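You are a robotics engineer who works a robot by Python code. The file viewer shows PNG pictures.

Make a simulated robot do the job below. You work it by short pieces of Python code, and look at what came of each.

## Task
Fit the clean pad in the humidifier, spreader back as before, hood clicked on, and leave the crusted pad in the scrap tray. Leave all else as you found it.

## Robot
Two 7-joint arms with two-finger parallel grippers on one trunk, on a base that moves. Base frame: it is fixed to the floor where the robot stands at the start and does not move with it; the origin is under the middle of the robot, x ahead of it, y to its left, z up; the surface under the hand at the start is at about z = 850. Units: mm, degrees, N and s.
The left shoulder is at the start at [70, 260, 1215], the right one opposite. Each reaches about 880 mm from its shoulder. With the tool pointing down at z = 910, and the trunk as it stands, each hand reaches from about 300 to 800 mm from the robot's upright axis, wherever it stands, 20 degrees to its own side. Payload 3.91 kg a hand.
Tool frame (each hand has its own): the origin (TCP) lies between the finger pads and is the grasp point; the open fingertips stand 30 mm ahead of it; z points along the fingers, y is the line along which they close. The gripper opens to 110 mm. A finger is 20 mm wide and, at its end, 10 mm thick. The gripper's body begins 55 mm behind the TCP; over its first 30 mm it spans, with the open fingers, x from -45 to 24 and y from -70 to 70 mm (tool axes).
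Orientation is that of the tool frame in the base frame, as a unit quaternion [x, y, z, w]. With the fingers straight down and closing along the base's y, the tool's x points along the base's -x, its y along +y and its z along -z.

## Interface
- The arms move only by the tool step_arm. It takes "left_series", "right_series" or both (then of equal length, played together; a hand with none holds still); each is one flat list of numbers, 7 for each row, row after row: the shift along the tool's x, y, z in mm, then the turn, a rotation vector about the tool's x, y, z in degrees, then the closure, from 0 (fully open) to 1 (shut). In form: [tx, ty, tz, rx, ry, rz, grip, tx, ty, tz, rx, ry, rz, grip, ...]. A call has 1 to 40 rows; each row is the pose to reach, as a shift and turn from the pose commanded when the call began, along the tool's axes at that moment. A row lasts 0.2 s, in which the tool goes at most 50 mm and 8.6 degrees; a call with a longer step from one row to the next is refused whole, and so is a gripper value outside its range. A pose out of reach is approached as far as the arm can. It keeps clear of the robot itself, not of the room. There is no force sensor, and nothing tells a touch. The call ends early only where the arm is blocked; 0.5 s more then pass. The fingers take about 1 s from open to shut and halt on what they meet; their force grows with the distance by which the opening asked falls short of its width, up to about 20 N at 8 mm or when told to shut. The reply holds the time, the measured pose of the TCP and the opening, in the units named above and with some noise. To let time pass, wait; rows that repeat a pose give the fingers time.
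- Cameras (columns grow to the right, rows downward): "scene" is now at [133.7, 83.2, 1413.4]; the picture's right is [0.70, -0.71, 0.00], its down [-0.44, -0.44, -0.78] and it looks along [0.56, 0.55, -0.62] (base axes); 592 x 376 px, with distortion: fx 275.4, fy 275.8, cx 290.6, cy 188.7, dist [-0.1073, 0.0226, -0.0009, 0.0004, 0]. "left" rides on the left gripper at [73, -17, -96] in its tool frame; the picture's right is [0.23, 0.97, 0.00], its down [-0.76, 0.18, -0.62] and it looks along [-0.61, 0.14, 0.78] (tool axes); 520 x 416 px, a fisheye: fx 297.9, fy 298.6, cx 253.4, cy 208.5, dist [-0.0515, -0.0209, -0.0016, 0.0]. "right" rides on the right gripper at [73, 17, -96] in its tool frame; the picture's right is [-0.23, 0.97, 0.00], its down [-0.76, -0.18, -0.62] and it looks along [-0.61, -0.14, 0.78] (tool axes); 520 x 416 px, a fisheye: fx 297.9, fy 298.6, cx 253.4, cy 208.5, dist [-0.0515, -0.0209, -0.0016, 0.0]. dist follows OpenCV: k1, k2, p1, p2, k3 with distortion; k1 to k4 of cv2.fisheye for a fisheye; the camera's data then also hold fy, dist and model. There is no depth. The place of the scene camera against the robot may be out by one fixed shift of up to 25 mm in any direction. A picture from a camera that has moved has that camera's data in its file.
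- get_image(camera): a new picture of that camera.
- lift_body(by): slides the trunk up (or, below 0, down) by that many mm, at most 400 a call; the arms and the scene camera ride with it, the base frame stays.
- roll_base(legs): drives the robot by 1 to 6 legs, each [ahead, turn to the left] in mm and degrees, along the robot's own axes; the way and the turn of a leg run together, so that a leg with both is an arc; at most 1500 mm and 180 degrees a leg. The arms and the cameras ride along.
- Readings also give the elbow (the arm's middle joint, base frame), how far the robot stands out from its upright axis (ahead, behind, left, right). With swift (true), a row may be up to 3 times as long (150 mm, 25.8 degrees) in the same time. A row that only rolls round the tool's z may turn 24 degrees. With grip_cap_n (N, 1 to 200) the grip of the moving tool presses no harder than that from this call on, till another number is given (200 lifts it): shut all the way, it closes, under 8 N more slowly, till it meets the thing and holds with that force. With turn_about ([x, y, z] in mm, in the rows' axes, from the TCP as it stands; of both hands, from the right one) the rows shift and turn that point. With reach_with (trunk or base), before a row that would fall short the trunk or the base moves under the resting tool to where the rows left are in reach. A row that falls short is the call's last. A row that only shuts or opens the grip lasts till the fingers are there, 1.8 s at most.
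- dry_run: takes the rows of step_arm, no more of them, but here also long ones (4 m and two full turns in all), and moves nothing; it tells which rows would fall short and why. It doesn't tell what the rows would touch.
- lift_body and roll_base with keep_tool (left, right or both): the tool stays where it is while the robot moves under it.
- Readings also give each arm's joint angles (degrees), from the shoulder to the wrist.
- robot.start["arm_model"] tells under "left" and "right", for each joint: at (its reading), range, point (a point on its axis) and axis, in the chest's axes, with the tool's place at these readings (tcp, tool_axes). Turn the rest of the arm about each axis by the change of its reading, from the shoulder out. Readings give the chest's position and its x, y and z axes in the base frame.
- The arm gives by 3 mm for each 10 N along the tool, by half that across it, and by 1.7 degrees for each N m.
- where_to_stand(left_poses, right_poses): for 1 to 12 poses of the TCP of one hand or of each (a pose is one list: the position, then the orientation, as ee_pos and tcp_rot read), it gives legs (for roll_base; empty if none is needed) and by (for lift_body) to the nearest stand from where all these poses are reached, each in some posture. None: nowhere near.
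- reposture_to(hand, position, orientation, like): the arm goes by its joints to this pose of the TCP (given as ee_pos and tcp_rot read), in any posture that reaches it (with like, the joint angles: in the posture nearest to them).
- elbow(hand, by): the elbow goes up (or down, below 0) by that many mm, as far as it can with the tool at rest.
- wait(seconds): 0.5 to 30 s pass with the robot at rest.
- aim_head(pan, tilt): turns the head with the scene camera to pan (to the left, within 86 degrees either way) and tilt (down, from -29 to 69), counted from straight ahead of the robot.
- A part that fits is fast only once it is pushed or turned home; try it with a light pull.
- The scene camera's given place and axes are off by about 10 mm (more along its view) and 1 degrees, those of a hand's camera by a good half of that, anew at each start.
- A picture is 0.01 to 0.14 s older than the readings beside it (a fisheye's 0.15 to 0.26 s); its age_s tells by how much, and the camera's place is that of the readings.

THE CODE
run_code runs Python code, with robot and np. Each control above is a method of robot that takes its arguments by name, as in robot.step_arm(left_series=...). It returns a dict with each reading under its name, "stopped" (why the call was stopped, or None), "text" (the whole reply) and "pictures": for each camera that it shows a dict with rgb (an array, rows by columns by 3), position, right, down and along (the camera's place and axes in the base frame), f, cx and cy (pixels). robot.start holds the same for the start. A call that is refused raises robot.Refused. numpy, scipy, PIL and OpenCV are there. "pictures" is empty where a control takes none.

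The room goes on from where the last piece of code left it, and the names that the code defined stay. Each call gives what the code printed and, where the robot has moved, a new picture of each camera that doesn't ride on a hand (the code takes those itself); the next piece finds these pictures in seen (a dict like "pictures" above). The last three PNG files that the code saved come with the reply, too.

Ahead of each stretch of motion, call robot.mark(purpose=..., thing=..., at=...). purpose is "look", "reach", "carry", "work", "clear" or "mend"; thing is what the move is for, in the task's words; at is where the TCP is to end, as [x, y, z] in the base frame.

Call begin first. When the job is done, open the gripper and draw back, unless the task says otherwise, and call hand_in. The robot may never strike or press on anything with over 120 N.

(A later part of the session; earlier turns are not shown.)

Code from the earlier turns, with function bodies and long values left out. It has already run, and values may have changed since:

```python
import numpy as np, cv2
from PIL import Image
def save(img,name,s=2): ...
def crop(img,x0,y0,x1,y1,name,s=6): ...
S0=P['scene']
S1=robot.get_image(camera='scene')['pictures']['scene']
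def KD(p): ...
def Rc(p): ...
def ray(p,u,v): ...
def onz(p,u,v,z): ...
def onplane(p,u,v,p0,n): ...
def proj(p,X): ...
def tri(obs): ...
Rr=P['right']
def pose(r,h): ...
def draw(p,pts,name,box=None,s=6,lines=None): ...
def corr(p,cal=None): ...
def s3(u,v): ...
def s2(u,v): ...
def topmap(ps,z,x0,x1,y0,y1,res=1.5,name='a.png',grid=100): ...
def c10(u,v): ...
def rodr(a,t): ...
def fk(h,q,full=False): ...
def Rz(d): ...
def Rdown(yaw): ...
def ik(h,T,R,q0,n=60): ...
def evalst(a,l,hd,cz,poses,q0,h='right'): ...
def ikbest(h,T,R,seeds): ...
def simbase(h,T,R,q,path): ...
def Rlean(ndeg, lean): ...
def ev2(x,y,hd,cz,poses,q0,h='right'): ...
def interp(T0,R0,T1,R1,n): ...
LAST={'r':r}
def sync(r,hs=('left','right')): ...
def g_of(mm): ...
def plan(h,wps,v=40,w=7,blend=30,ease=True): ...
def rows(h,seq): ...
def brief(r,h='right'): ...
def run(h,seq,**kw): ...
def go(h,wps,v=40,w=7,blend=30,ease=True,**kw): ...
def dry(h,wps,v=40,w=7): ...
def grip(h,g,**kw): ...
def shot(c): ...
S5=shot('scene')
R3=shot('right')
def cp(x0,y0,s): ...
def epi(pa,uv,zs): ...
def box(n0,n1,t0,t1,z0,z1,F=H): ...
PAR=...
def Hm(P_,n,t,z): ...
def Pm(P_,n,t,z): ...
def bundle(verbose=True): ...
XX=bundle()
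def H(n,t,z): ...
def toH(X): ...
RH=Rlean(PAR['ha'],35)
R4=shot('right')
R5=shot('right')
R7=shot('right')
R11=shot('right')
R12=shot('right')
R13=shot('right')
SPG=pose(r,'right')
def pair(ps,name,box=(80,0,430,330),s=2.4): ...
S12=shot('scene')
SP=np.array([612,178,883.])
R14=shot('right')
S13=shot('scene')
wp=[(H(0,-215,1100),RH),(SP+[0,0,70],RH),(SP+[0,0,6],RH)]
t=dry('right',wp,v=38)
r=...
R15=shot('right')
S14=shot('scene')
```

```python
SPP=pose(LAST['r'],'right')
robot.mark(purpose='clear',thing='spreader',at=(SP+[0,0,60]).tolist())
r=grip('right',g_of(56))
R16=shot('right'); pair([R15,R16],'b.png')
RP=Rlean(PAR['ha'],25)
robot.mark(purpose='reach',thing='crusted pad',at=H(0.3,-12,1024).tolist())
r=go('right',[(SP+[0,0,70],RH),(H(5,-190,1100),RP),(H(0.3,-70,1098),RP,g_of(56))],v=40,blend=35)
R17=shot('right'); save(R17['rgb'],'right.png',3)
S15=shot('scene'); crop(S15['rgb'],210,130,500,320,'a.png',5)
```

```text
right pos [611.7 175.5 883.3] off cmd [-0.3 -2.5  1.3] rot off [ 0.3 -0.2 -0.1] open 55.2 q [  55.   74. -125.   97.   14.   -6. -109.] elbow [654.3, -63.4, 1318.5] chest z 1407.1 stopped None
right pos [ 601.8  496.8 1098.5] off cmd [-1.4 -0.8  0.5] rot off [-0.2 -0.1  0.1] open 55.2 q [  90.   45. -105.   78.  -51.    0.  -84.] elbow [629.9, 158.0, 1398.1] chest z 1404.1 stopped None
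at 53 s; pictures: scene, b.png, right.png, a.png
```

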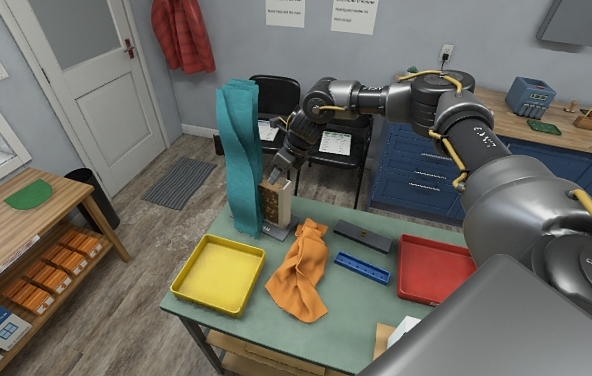

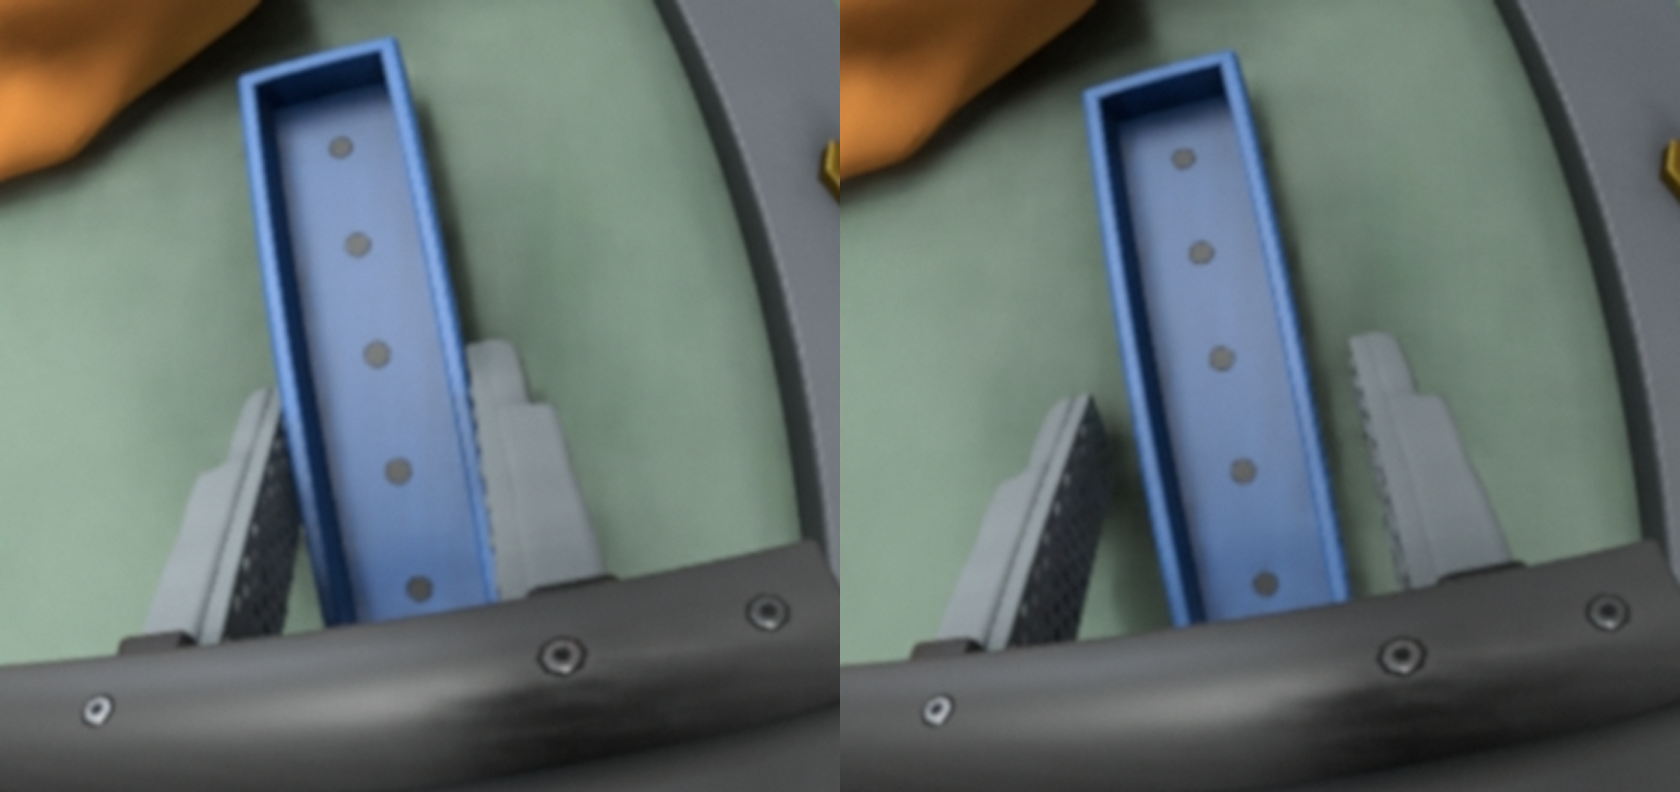

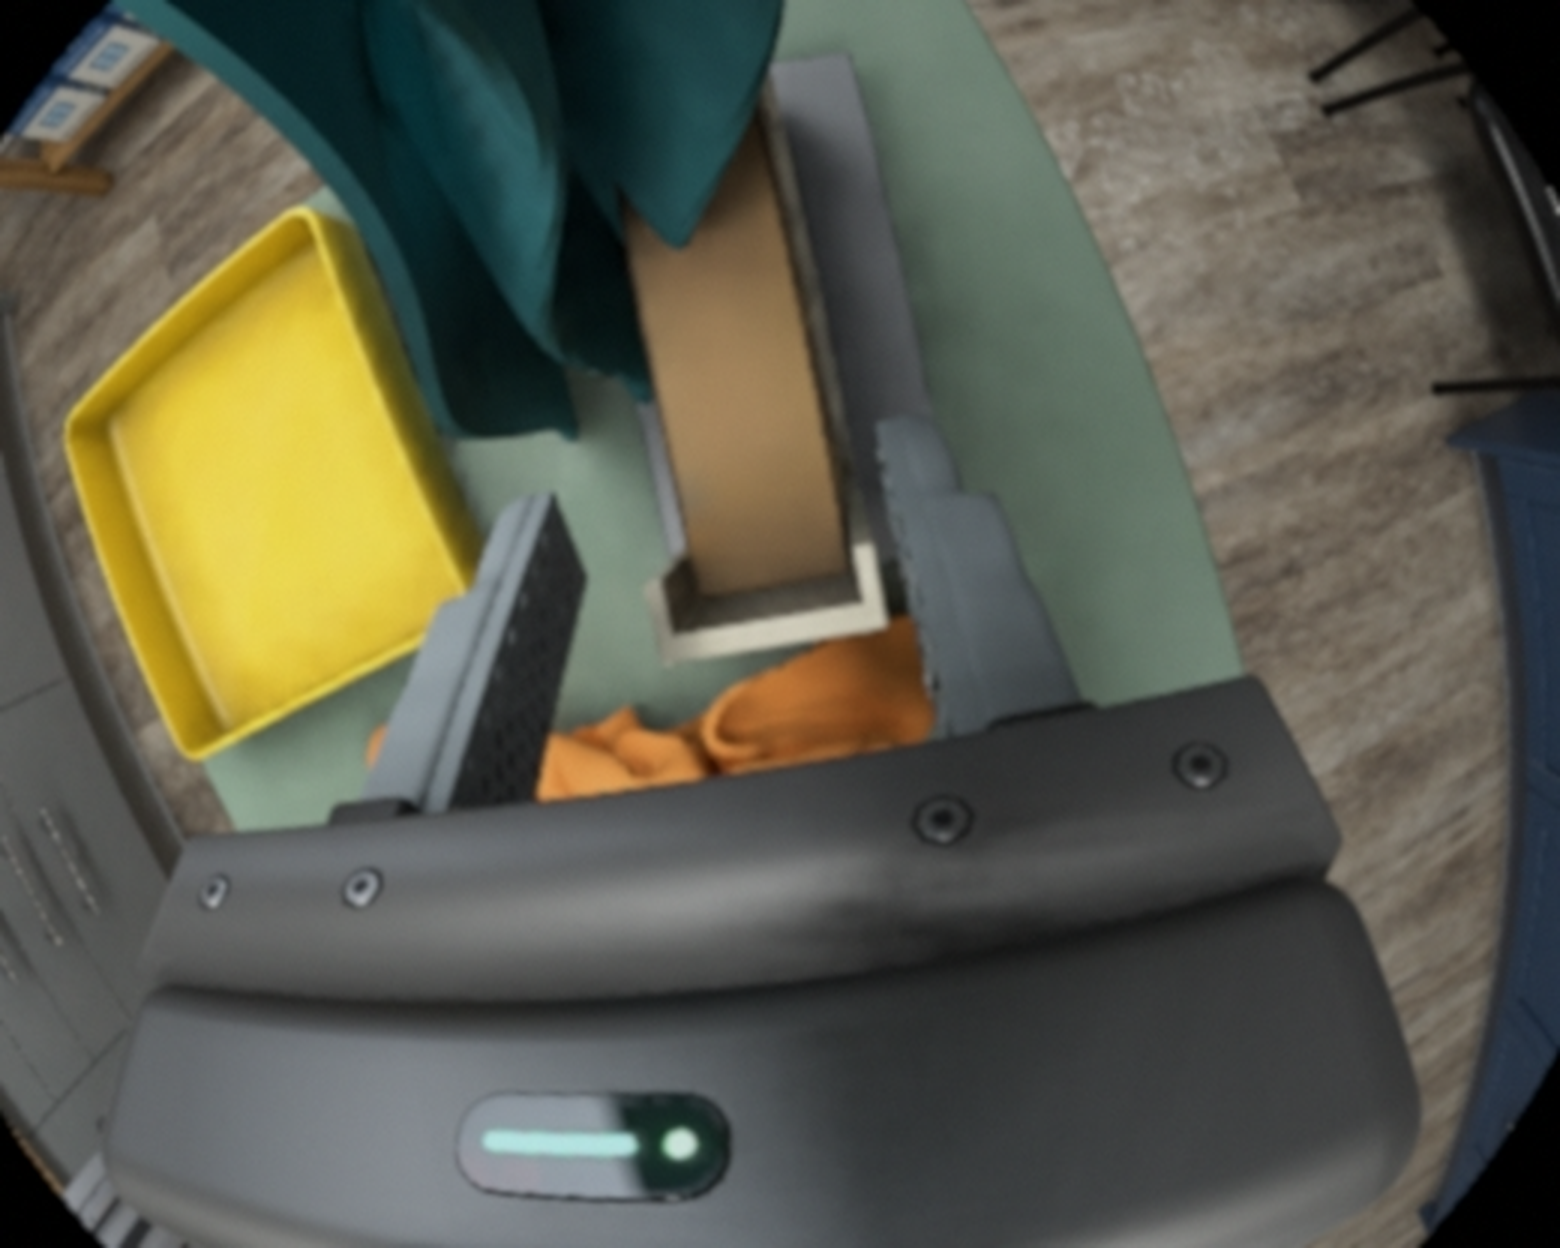

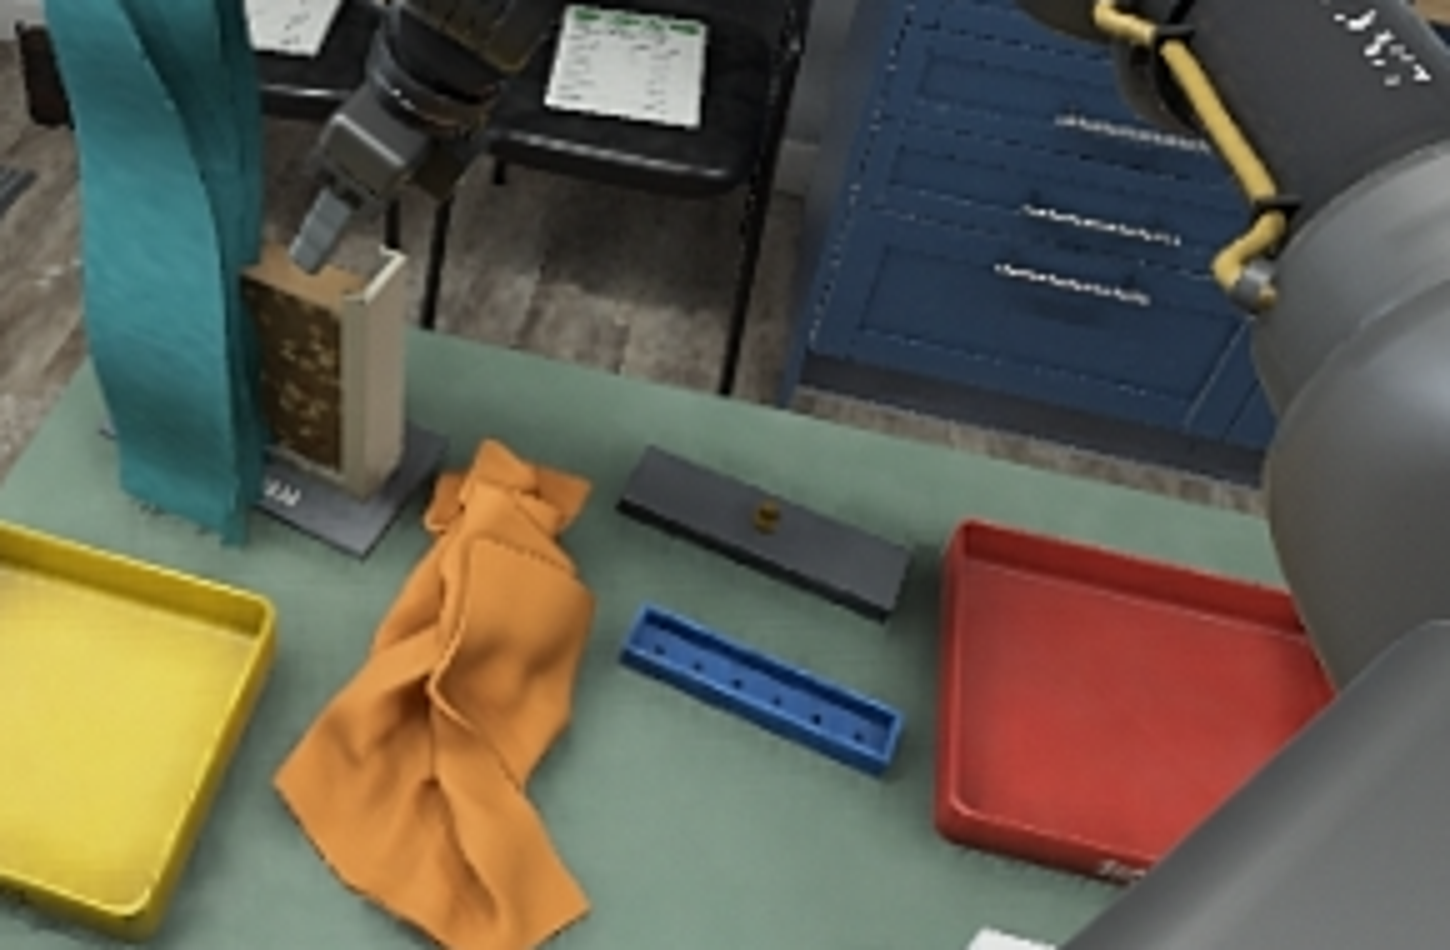

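```python
from scipy.ndimage import map_coordinates, gaussian_filter
def edgepts(p,uv0,uv1,n=12,rad=3.0,chan=None,sign=0,pts=None):
    img=p['rgb'].astype(float); img=gaussian_filter(img,(0.6,0.6,0))
    uv0=np.array(uv0,float);uv1=np.array(uv1,float); d=uv1-uv0; d/=np.linalg.norm(d); nn=np.array([-d[1],d[0]]); out=[]
    base=np.linspace(uv0,uv1,n) if pts is None else pts
    ss=np.arange(-rad,rad+1e-6,0.1)
    for b in base:
        prof=0
        for k in (-1,0,1):
            q=b+k*d+ss[:,None]*nn; prof=prof+np.stack([map_coordinates(img[...,c],[q[:,1],q[:,0]],order=3,prefilter=False,mode='nearest') for c in range(3)],1)
        g=np.gradient(prof,axis=0)
        m=np.linalg.norm(g,axis=1) if chan is None else (g@np.array(chan))*(sign if sign else 1)
        if chan is not None and not sign: m=np.abs(m)
        i=np.argmax(m); out.append(b+ss[i]*nn)
    return np.array(out)
def edgeH(p,A,B,z,F=None,toF=None,**k):
    F=F or H; toF=toF or toH; c=corr(p); n=k.pop('n',8); P3=np.linspace(F(*A,z),F(*B,z),n); q=proj(c,P3)
    e=edgepts(p,q[0],q[-1],pts=q,**k); return np.array([toF(onz(c,*uv,z)) for uv in e])
for nm,p in (('R11',R11),('R17',R17)):
    print(nm)
    print(' post outer end t',edgeH(p,(-18,-94.7),(20,-94.7),1046,rad=2.5)[:,1])
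    print(' post inner end t',edgeH(p,(-14,-88.5),(15,-88.5),1046,rad=2.5,chan=[1,1,0])[:,1])
    print(' front flange out n',edgeH(p,(-23,-81),(-23,-91),1046,n=4,rad=2.5)[:,0],'in',edgeH(p,(-18.8,-80),(-18.8,-86),1046,n=3,rad=2.5,chan=[1,1,0])[:,0])
    print(' back flange out n',edgeH(p,(24.3,-81),(24.3,-91),1046,n=4,rad=2.5)[:,0],'in',edgeH(p,(19.8,-80),(19.8,-86),1046,n=3,rad=2.5,chan=[1,1,0])[:,0])
for z in (1020,1024):
    print(z,'pad front n',edgeH(R17,(-18,-5),(-18,-70),z,chan=[1,-.5,-.5])[:,0],'back',edgeH(R17,(18,20),(18,-70),z,chan=[1,-.3,-.3])[:,0])
    print('  pad right end',edgeH(R17,(-14,-86),(14,-86),z,chan=[1,-.3,-.3])[:,1])
crop(S14['rgb'],245,160,305,240,'a.png',14)
crop(R17['rgb'],205,160,310,235,'b.png',12)
# spreader in hand before/after release
def s24(u,v,k=0): return (80+(u-840*k+.5)/2.4-.5,(v+.5)/2.4-.5)
for p,k,hs in ((R15,0,[(341,147),(358,244),(377,354),(398,471),(419,589)]),(R16,1,[(1183,158),(1201,252),(1222,358),(1243,470),(1266,583)])):
    X=np.array([onz(corr(p),*s24(u,v,k),855) for u,v in hs]); print(X[:,:2].round(1).tolist(),np.linalg.norm(X[0]-X[-1])/4,corr(p)['position'])
```

```text
R11
 post outer end t [-94.3 -94.6 -94.5 -94.8 -94.7 -94.9 -95.1 -95.1]
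 post inner end t [-88.4 -88.5 -88.7 -88.7 -88.6 -88.6 -88.8 -88.8]
 front flange out n [-23.4 -23.3 -23.2 -23.1] in [-19.2 -19.3 -19.3]
 back flange out n [24.6 24.4 24.5 24.5] in [20.4 20.4 20.2]
R17
 post outer end t [-93.1 -93.1 -93.1 -96.3 -94.8 -93.1 -93.1 -93.1]
 post inner end t [-86.9 -86.9 -86.9 -86.9 -86.9 -86.9 -86.9 -86.9]
 front flange out n [-21.4 -21.4 -24.  -24.5] in [-20.4 -20.4 -20.4]
 back flange out n [22.8 22.8 22.8 22.8] in [18.5 18.4 18.6]
1020 pad front n [-18.6 -19.2 -19.1 -19.5 -19.  -19.1 -19.1 -19.1] back [19.  17.  17.1 17.  16.9 16.9 16.8 16.6]
  pad right end [-83.9 -83.9 -83.9 -83.9 -83.9 -83.9 -83.9 -83.9]
1024 pad front n [-18.  -18.3 -18.3 -18.7 -18.2 -18.3 -18.3 -18.3] back [19.  17.1 17.2 17.1 17.  16.9 16.9 16.7]
  pad right end [-83.9 -83.9 -83.9 -83.9 -83.9 -83.9 -83.9 -83.9]
[[601.5, 256.7], [604.4, 230.5], [607.1, 204.2], [610.0, 178.0], [612.7, 151.7]] 26.40581175334195 [ 633.   180.1 1010.1]
[[601.9, 253.6], [605.0, 228.5], [608.2, 203.3], [611.1, 178.3], [614.3, 153.1]] 25.321420593991206 [ 633.   180.2 1010. ]
at 53 s; pictures: a.png, b.png
```

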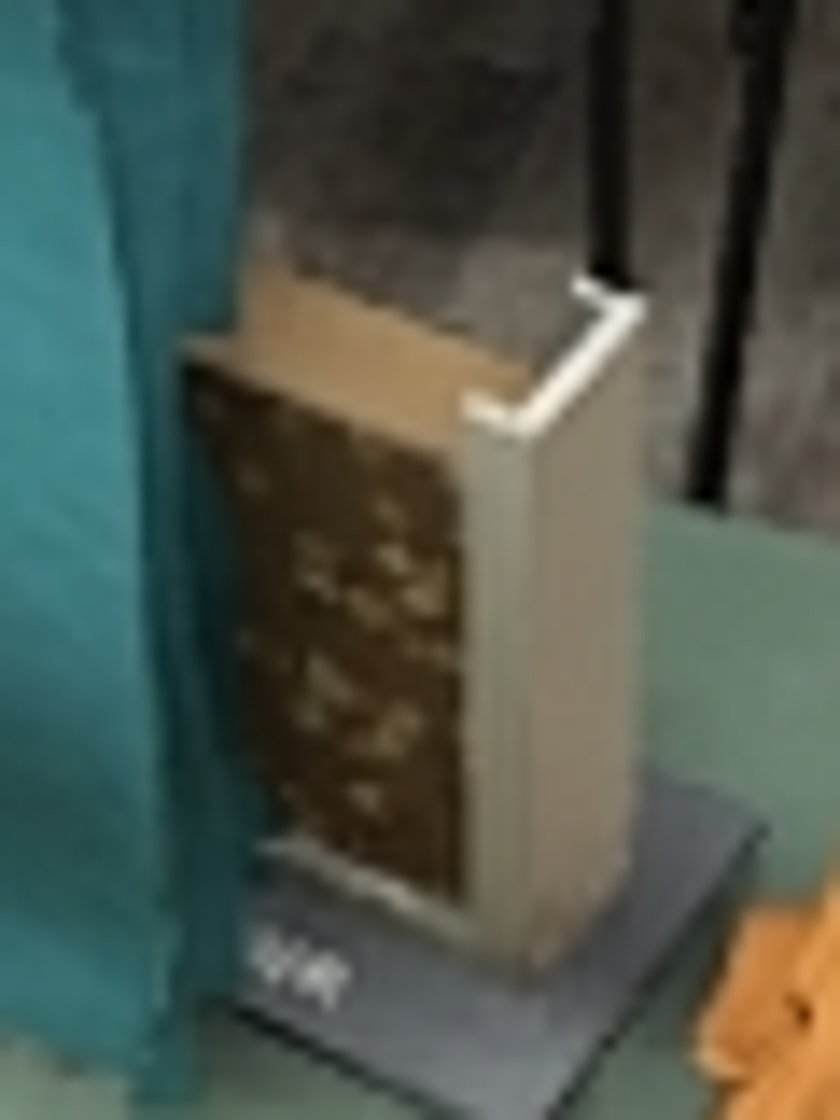

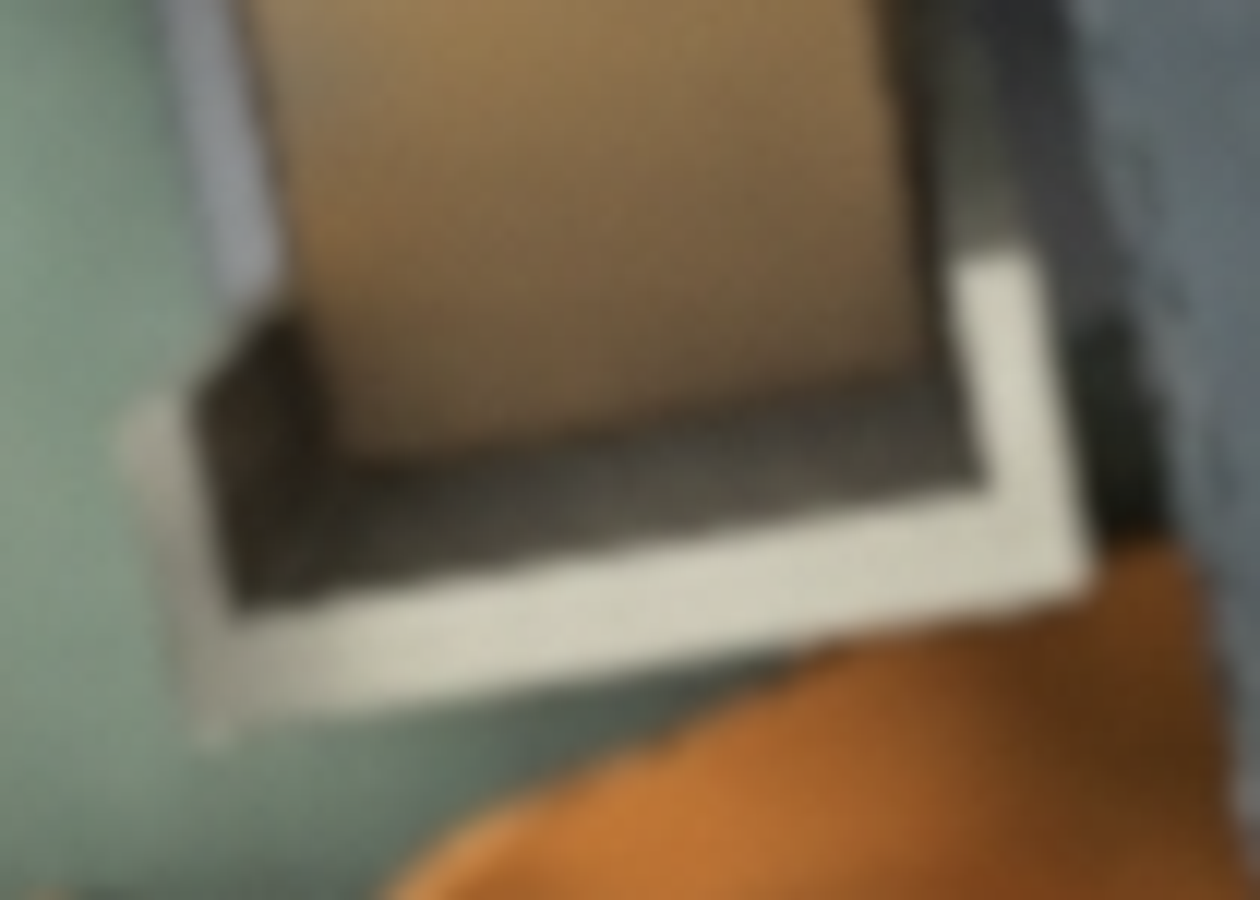

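```python
def shotn(c,n=3):
    ps=[shot(c) for i in range(n)]; p=dict(ps[-1]); p['rgb']=np.mean([q['rgb'] for q in ps],0).round().astype(np.uint8)
    for k in ('position','right','down','along'): p[k]=np.mean([q[k] for q in ps],0)
    p['all']=[q['position'] for q in ps]; return p
R18=shotn('right'); print(R18['all'],R17['position'],R17['along'].tolist(),R18['along'].tolist())
def postmeas(p):
    print(' post outer end t',edgeH(p,(-10,-93.7),(20,-93.7),1046,rad=4)[:,1])
    print(' post inner end t',edgeH(p,(-14,-87.5),(15,-87.5),1046,rad=4,chan=[1,1,0])[:,1])
    print(' front flange in',edgeH(p,(-19.8,-79),(-19.8,-84),1046,n=3,rad=4,chan=[1,1,0])[:,0])
    print(' back flange out n',edgeH(p,(23.3,-79),(23.3,-90),1046,n=4,rad=3)[:,0],'in',edgeH(p,(18.8,-79),(18.8,-84),1046,n=3,rad=3,chan=[1,1,0])[:,0])
postmeas(R17); postmeas(R18)
for nm,p in dict(R3=R3,R4=R4,R11=R11,R17=R17,R18=R18).items():
    t,R=pose(p['r'],'right'); print(nm,'cam in tool',R.T@(p['position']-t),(R.T@p['along']).round(3).tolist())
```

```text
[array([ 615.9,  524.6, 1217. ]), array([ 615.9,  524.6, 1217. ]), array([ 615.9,  524.6, 1217. ])] [ 615.9  524.6 1217. ] [-0.1132, -0.2381, -0.9646] [-0.11320000000000001, -0.2381, -0.9646]
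 post outer end t [-91.7 -91.8 -91.9 -91.9 -92.1 -92.  -92.1 -92.1]
 post inner end t [-85.5 -85.6 -85.7 -85.8 -85.8 -85.9 -85.8 -85.9]
 front flange in [-21.1 -21.2 -21.2]
 back flange out n [22.6 22.8 22.8 22.8] in [18.4 18.4 18.5]
 post outer end t [-91.7 -91.8 -91.9 -91.9 -92.1 -92.  -92.1 -92.1]
 post inner end t [-85.5 -85.6 -85.7 -85.8 -85.8 -85.9 -85.8 -85.9]
 front flange in [-21.1 -21.2 -21.2]
 back flange out n [22.6 22.7 22.8 22.8] in [18.4 18.4 18.5]
R3 cam in tool [ 73.3  17.8 -95.4] [-0.607, -0.144, 0.782]
R4 cam in tool [ 73.3  17.2 -96.2] [-0.606, -0.14, 0.783]
R11 cam in tool [ 73.5  18.5 -95.4] [-0.607, -0.141, 0.782]
R17 cam in tool [ 73.2  17.4 -96.7] [-0.607, -0.141, 0.782]
R18 cam in tool [ 73.2  17.4 -96.7] [-0.607, -0.141, 0.782]
at 53 s; pictures: none, as the robot has not moved
```

```python
def patchview(ps,Xs,name,rad=14,s=7):
    rowsI=[]
    for X in Xs:
        row=[]
        for p in ps:
            c=corr(p); u,v=proj(c,X)[0]
            M=np.array([[1/s,0,u-rad],[0,1/s,v-rad]])
            im=cv2.warpAffine(p['rgb'],M,(2*rad*s,2*rad*s),flags=cv2.INTER_CUBIC|cv2.WARP_INVERSE_MAP).copy()
            cv2.drawMarker(im,(rad*s,rad*s),(255,0,255),cv2.MARKER_CROSS,14,1); im[:,0]=255; im[0]=255; row.append(im)
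        rowsI.append(np.hstack(row))
    Image.fromarray(np.vstack(rowsI)).save(name)
patchview([R3,R4,R5,R7,R11,R13,R14,R18],[XX['pl_bl'],XX['y2'],XX['y1'],onz(corr(R3),*s3(913,133),849),H(24.5,-95,1046)],'a.png')
```

```text
at 53 s; pictures: a.png
```

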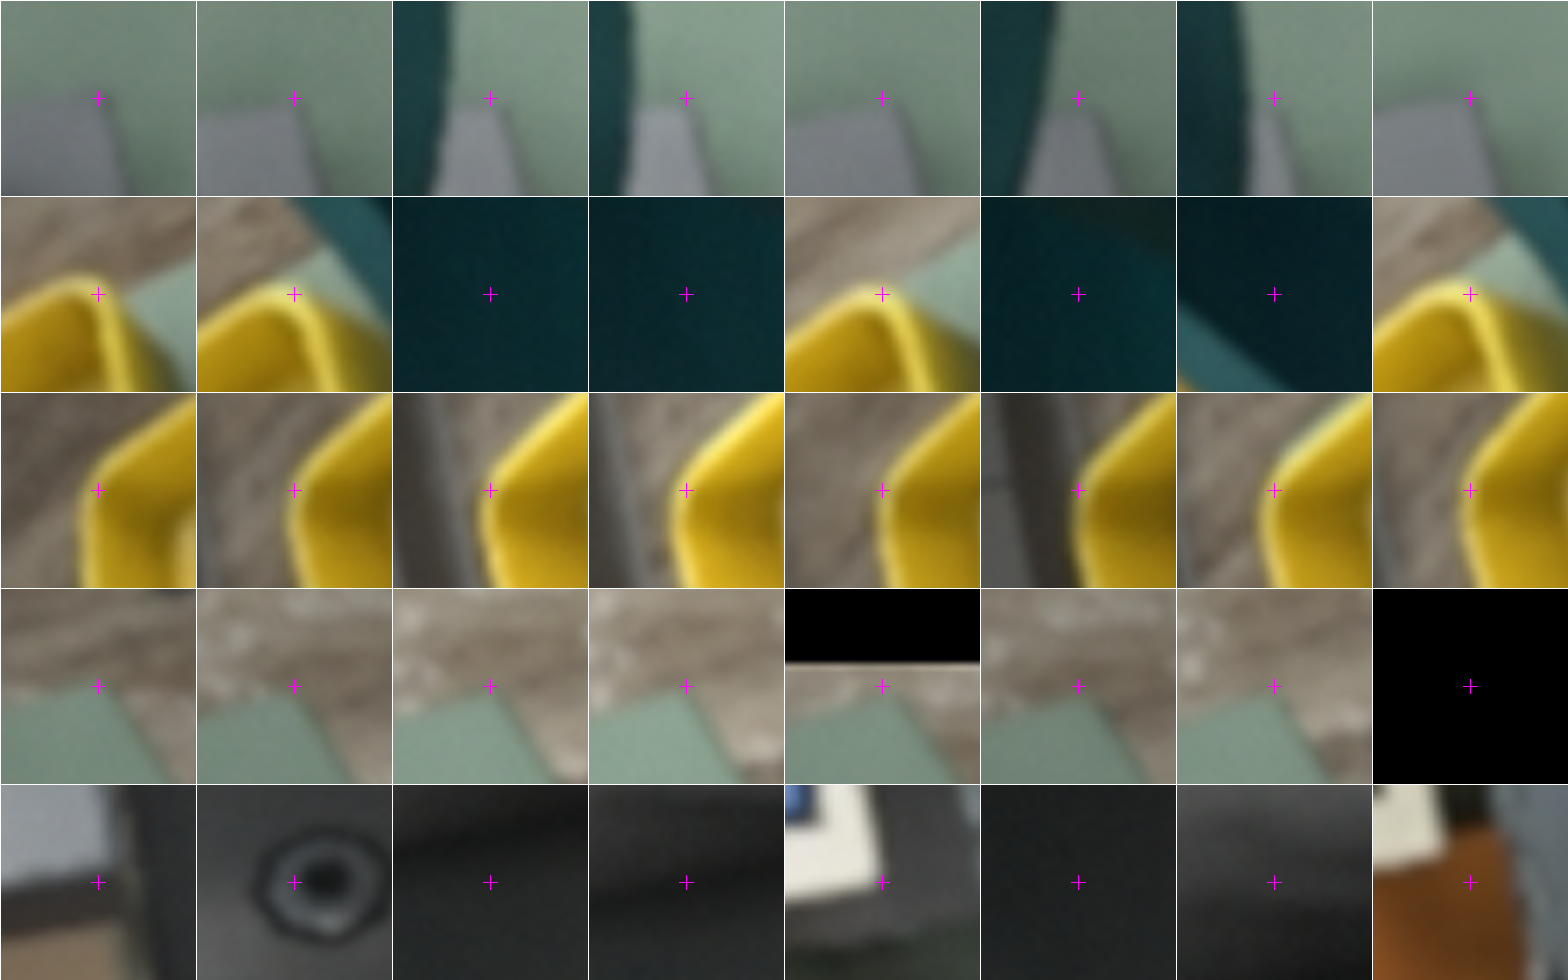

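```python
for z in (1020,1024): print('pad right end',edgeH(R18,(-14,-84),(14,-84),z,chan=[1,-.3,-.3],rad=4)[:,1])
robot.mark(purpose='reach',thing='crusted pad',at=H(0.2,-12,1026).tolist())
r=go('right',[(H(0.2,-25,1065),RP,g_of(54)),(H(0.2,-12,1026),RP,g_of(54))],v=22,blend=15)
R19=shotn('right',2)
r=grip('right',1.0)
R20=shotn('right',2); OPG=pose(r,'right'); print(toH(OPG[0]))
pair([R19,R20],'right.png')
S16=shotn('scene'); crop(S16['rgb'],210,110,350,250,'a.png',8)
```

```text
pad right end [-83.6 -83.4 -83.5 -83.7 -83.5 -83.6 -83.5 -83.7]
pad right end [-82.7 -82.7 -82.8 -83.  -82.7 -82.8 -82.8 -83. ]
right pos [ 598.   553.4 1026.2] off cmd [ 1.5 -1.8  0.2] rot off [-0.2  0.1  0.2] open 53.9 q [  82.   33. -106.   57.  -44.    6.  -90.] elbow [578.6, 220.8, 1349.0] chest z 1404.1 stopped None
right pos [ 598.4  553.2 1026. ] off cmd [ 1.9 -2.   0. ] rot off [-0.1 -0.3 -0.1] open 37.8 q [  82.   33. -106.   57.  -44.    6.  -90.] elbow [578.6, 220.8, 1349.0] chest z 1404.1 stopped None
[   1.9  -14.2 1026. ]
at 55 s; pictures: scene, right.png, a.png
```

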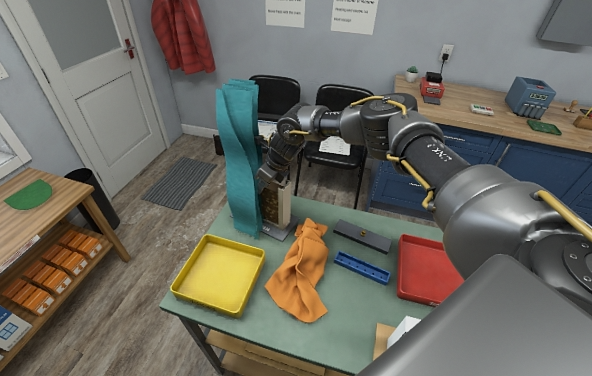

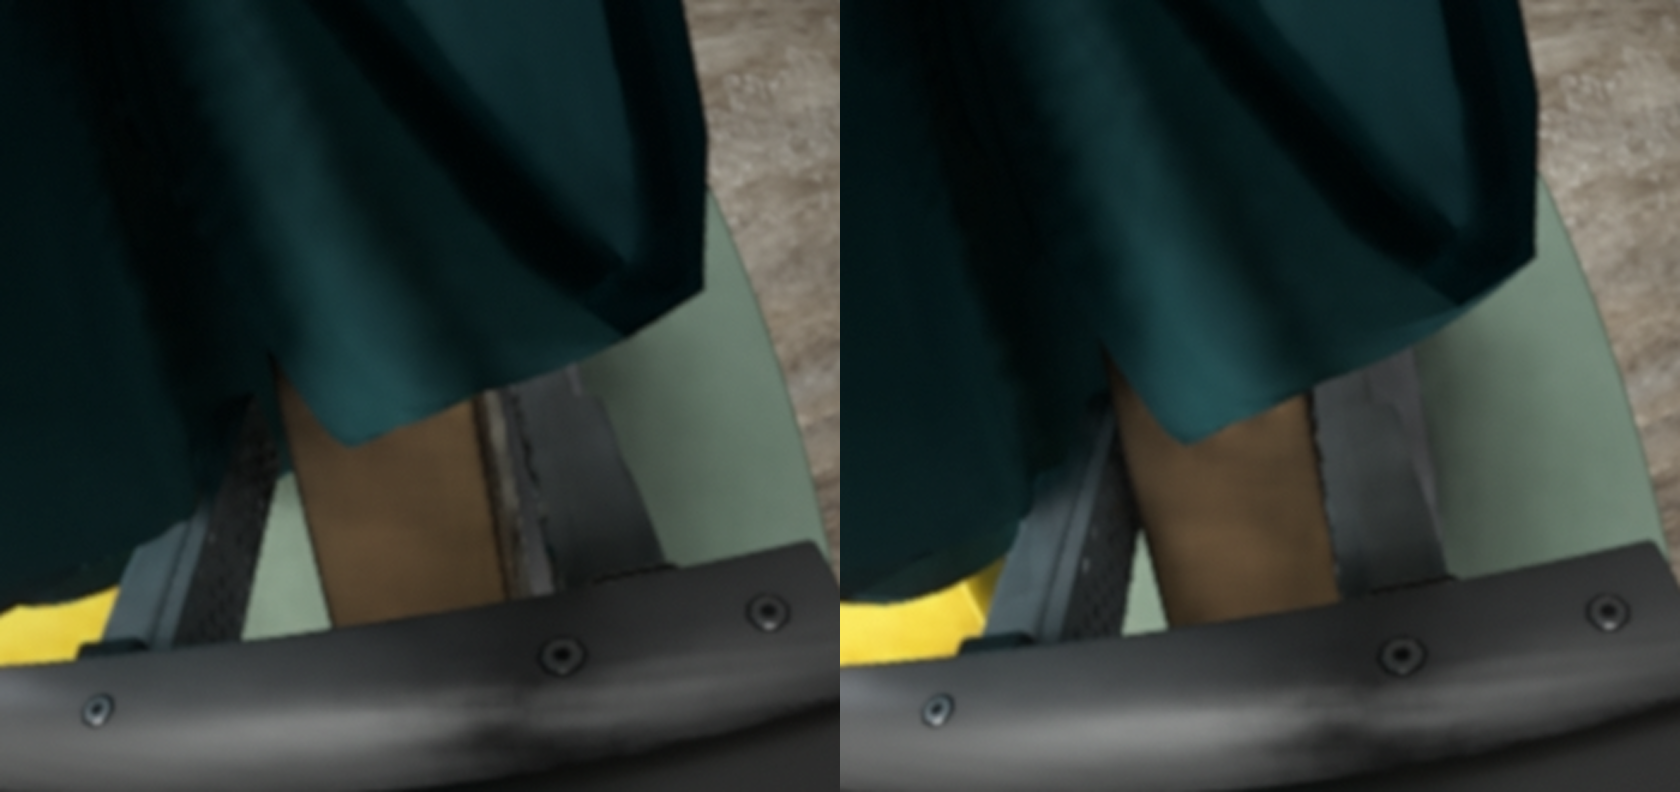

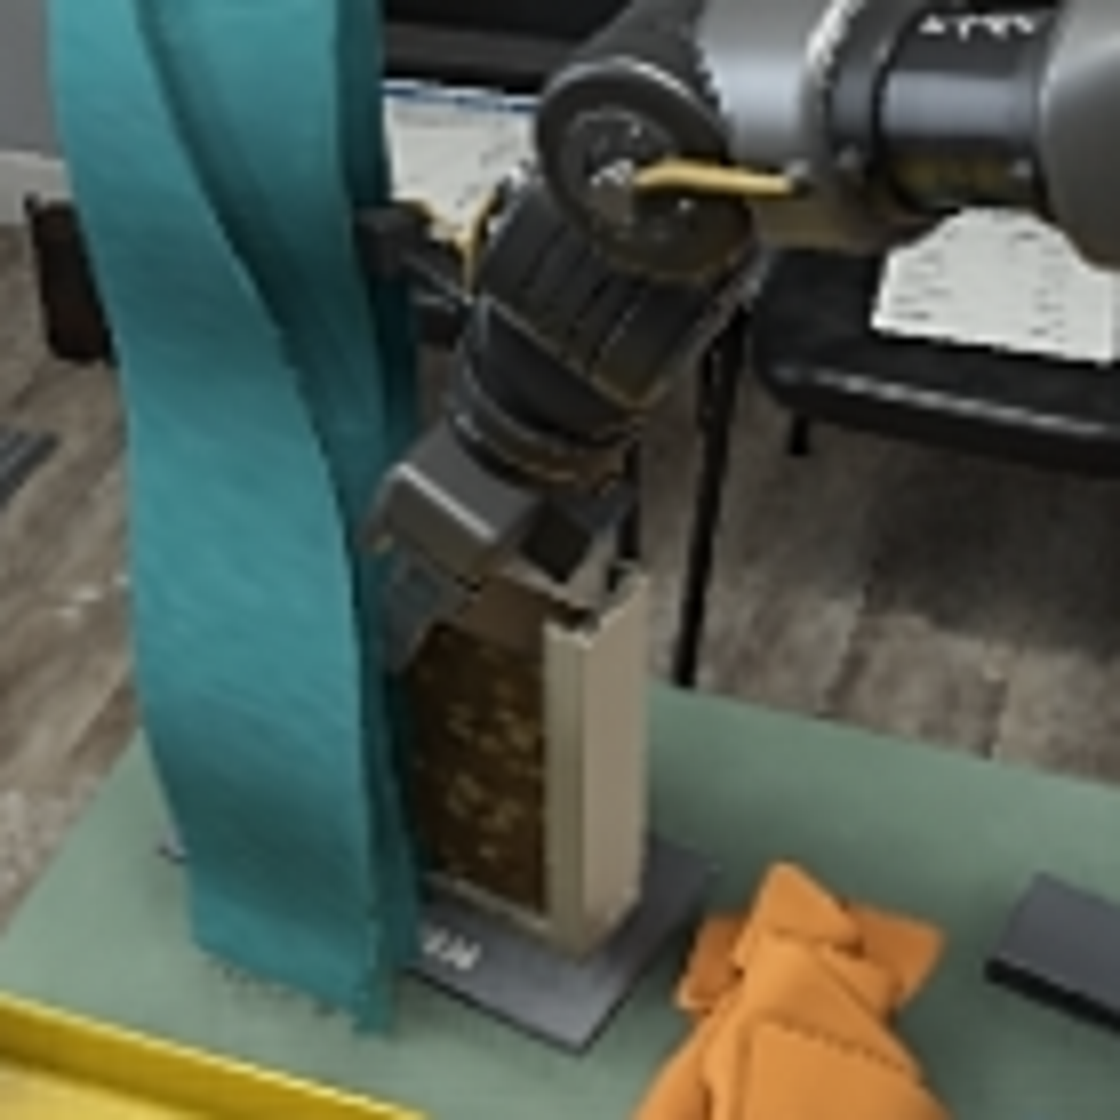

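```python
t=dry('right',[(H(0.2,-12,1225),RP)],v=30)
robot.mark(purpose='work',thing='crusted pad',at=H(0.2,-12,1222).tolist())
r=go('right',[(H(0.2,-12,1050),RP)],v=8)
R21=shotn('right',2); pair([R20,R21],'right.png')
S17=shotn('scene'); pair([S16,S17],'a.png',(225,140,325,250),8); print(toH(pose(r,'right')[0]))
```

```text
every row is in reach
right pos [ 596.4  554.6 1051.3] off cmd [-0.1 -0.6  1.3] rot off [-0.2 -0.3 -0.3] open 37.8 q [  84.   34. -106.   60.  -46.    5.  -88.] elbow [583.8, 217.8, 1360.9] chest z 1403.0 stopped None
[   0.1  -12.6 1051.3]
at 57 s; pictures: scene, right.png, a.png
```

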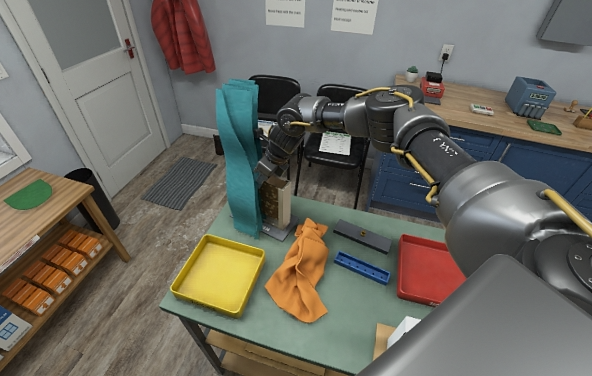

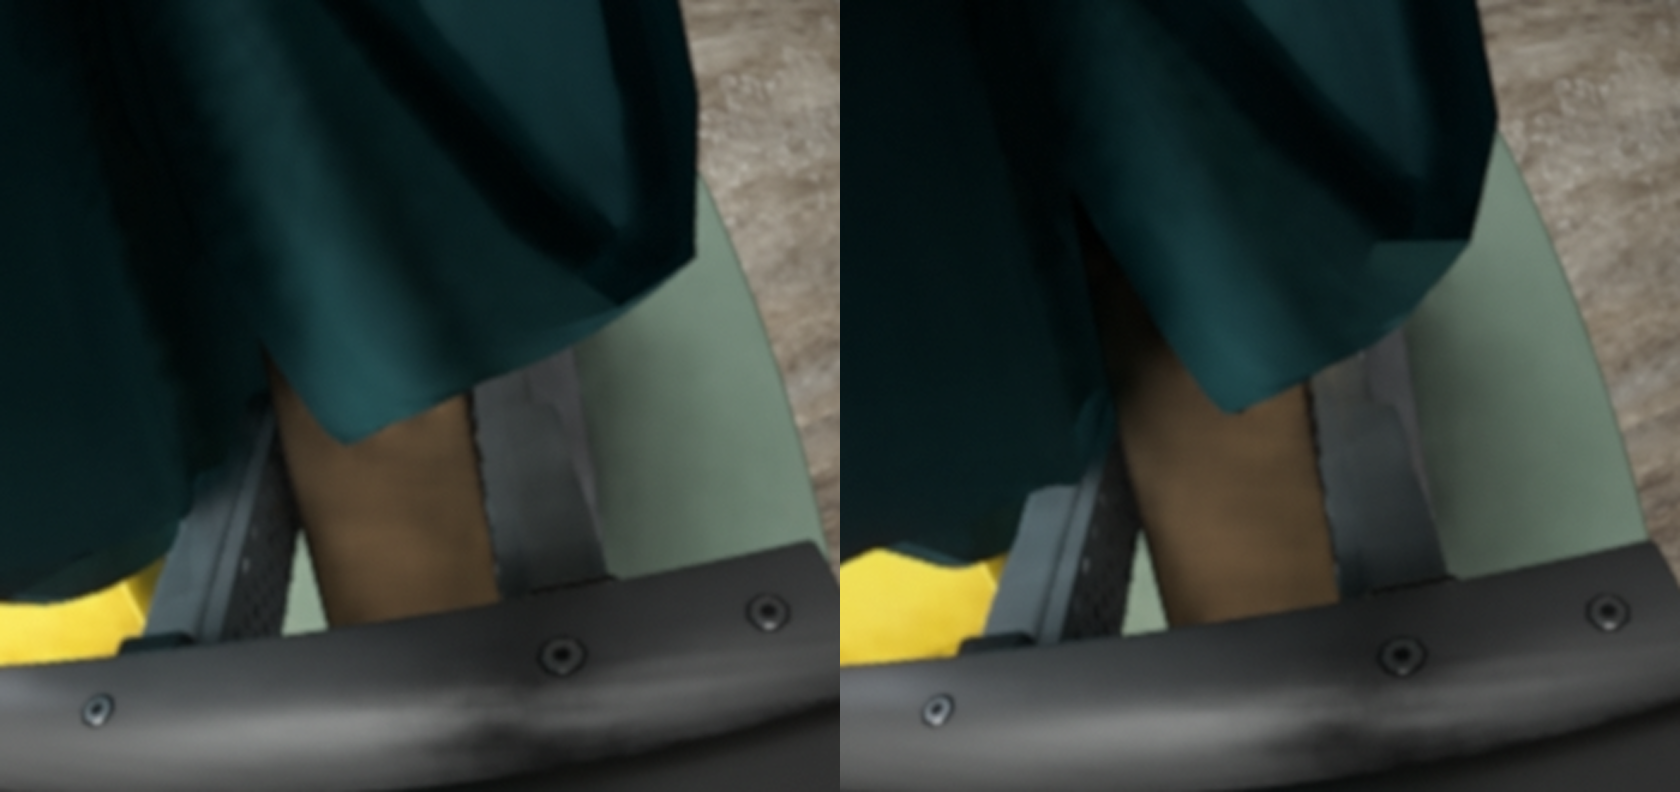

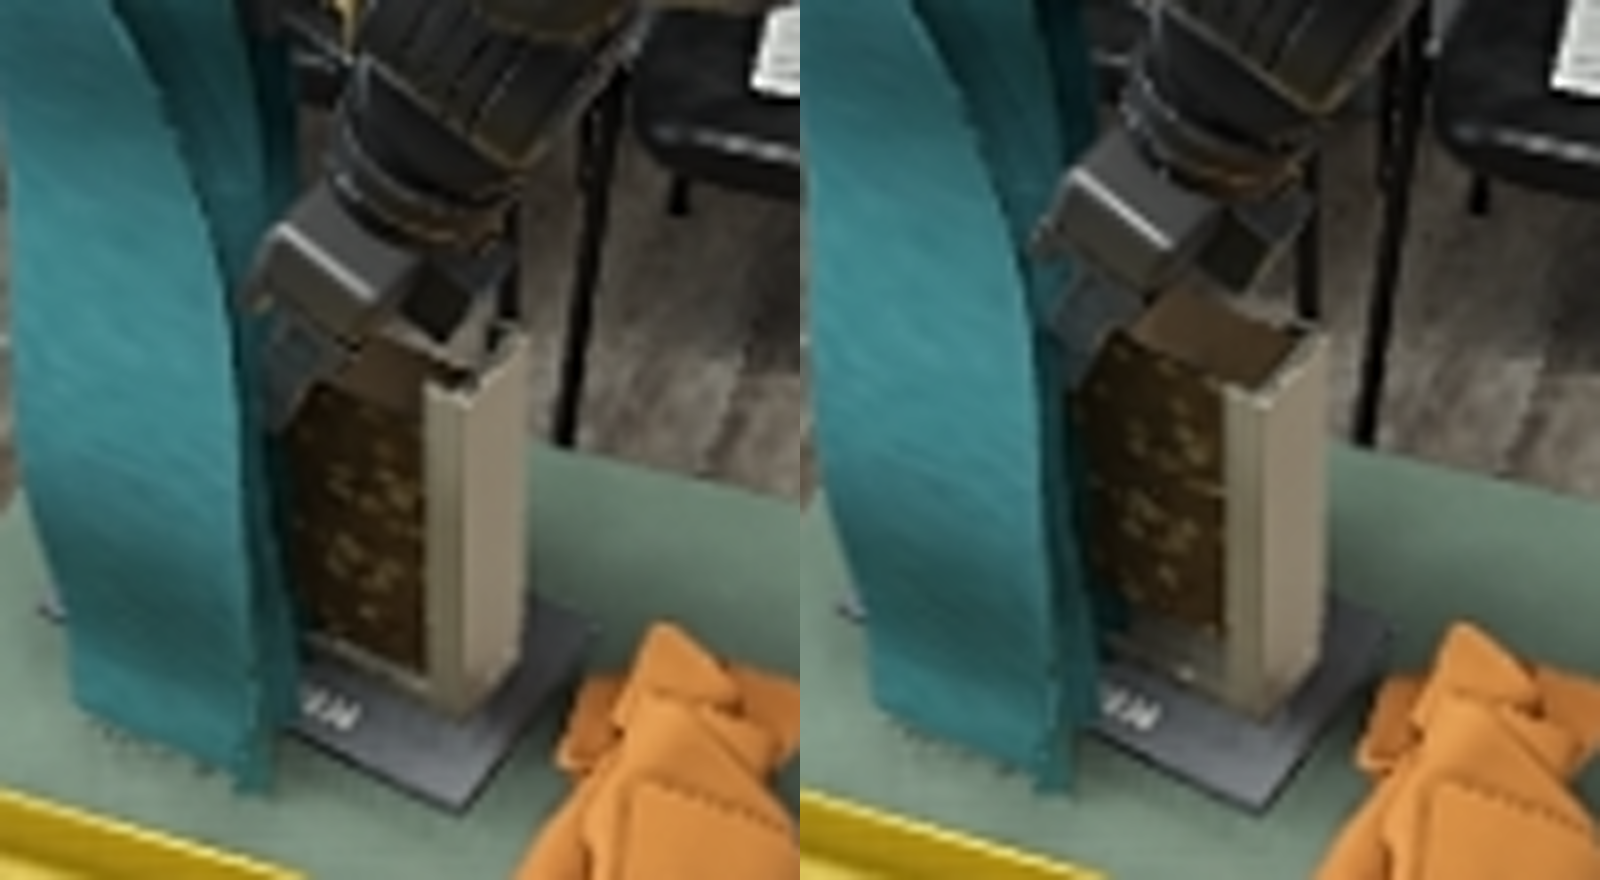

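```python
r=go('right',[(H(0.2,-12,1196),RP)],v=25)
REF_R=shotn('right',3); REF_S=shotn('scene',5); REFpose=pose(r,'right'); print(toH(REFpose[0]))
save(REF_R['rgb'],'right.png',2); crop(REF_S['rgb'],230,90,330,240,'a.png',8)
# scrap tray
cs0,cs1,cs5,cRr=corr(S0),corr(S1),corr(S5),corr(Rr)
im=[cv2.resize(S1['rgb'][155:255,165:295],None,fx=7,fy=7,interpolation=cv2.INTER_CUBIC),cv2.resize(Rr['rgb'][110:280,135:365],None,fx=4,fy=4,interpolation=cv2.INTER_CUBIC)]
for z in (885,890):
    print(z,[onz(cs1,*s3(*uv),z)[:2].round(0).tolist() for uv in [(526,576),(749,496),(856,608),(606,728)]],[onz(cs0,*s3(*uv),z)[:2].round(0).tolist() for uv in [(1318,659),(1598,742),(1658,958),(1290,842)]])
topmap([cs1],888,540,920,-200,180,0.5,'b.png',50)
```

```text
right pos [ 595.7  553.8 1198.5] off cmd [-0.8 -1.4  2.5] rot off [-0.1 -0.4 -0.1] open 37.8 q [ 100.   36. -104.   67.  -60.    8.  -84.] elbow [594.9, 207.5, 1452.2] chest z 1407.0 stopped None
[  -0.7  -13.3 1198.5]
885 [[795.0, 140.0], [874.0, -91.0], [675.0, -162.0], [586.0, 66.0]] [[787.0, 138.0], [868.0, -91.0], [672.0, -164.0], [580.0, 74.0]]
890 [[788.0, 138.0], [867.0, -90.0], [670.0, -161.0], [582.0, 65.0]] [[781.0, 137.0], [861.0, -89.0], [667.0, -162.0], [576.0, 74.0]]
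at 59 s; pictures: scene, right.png, a.png, b.png
```

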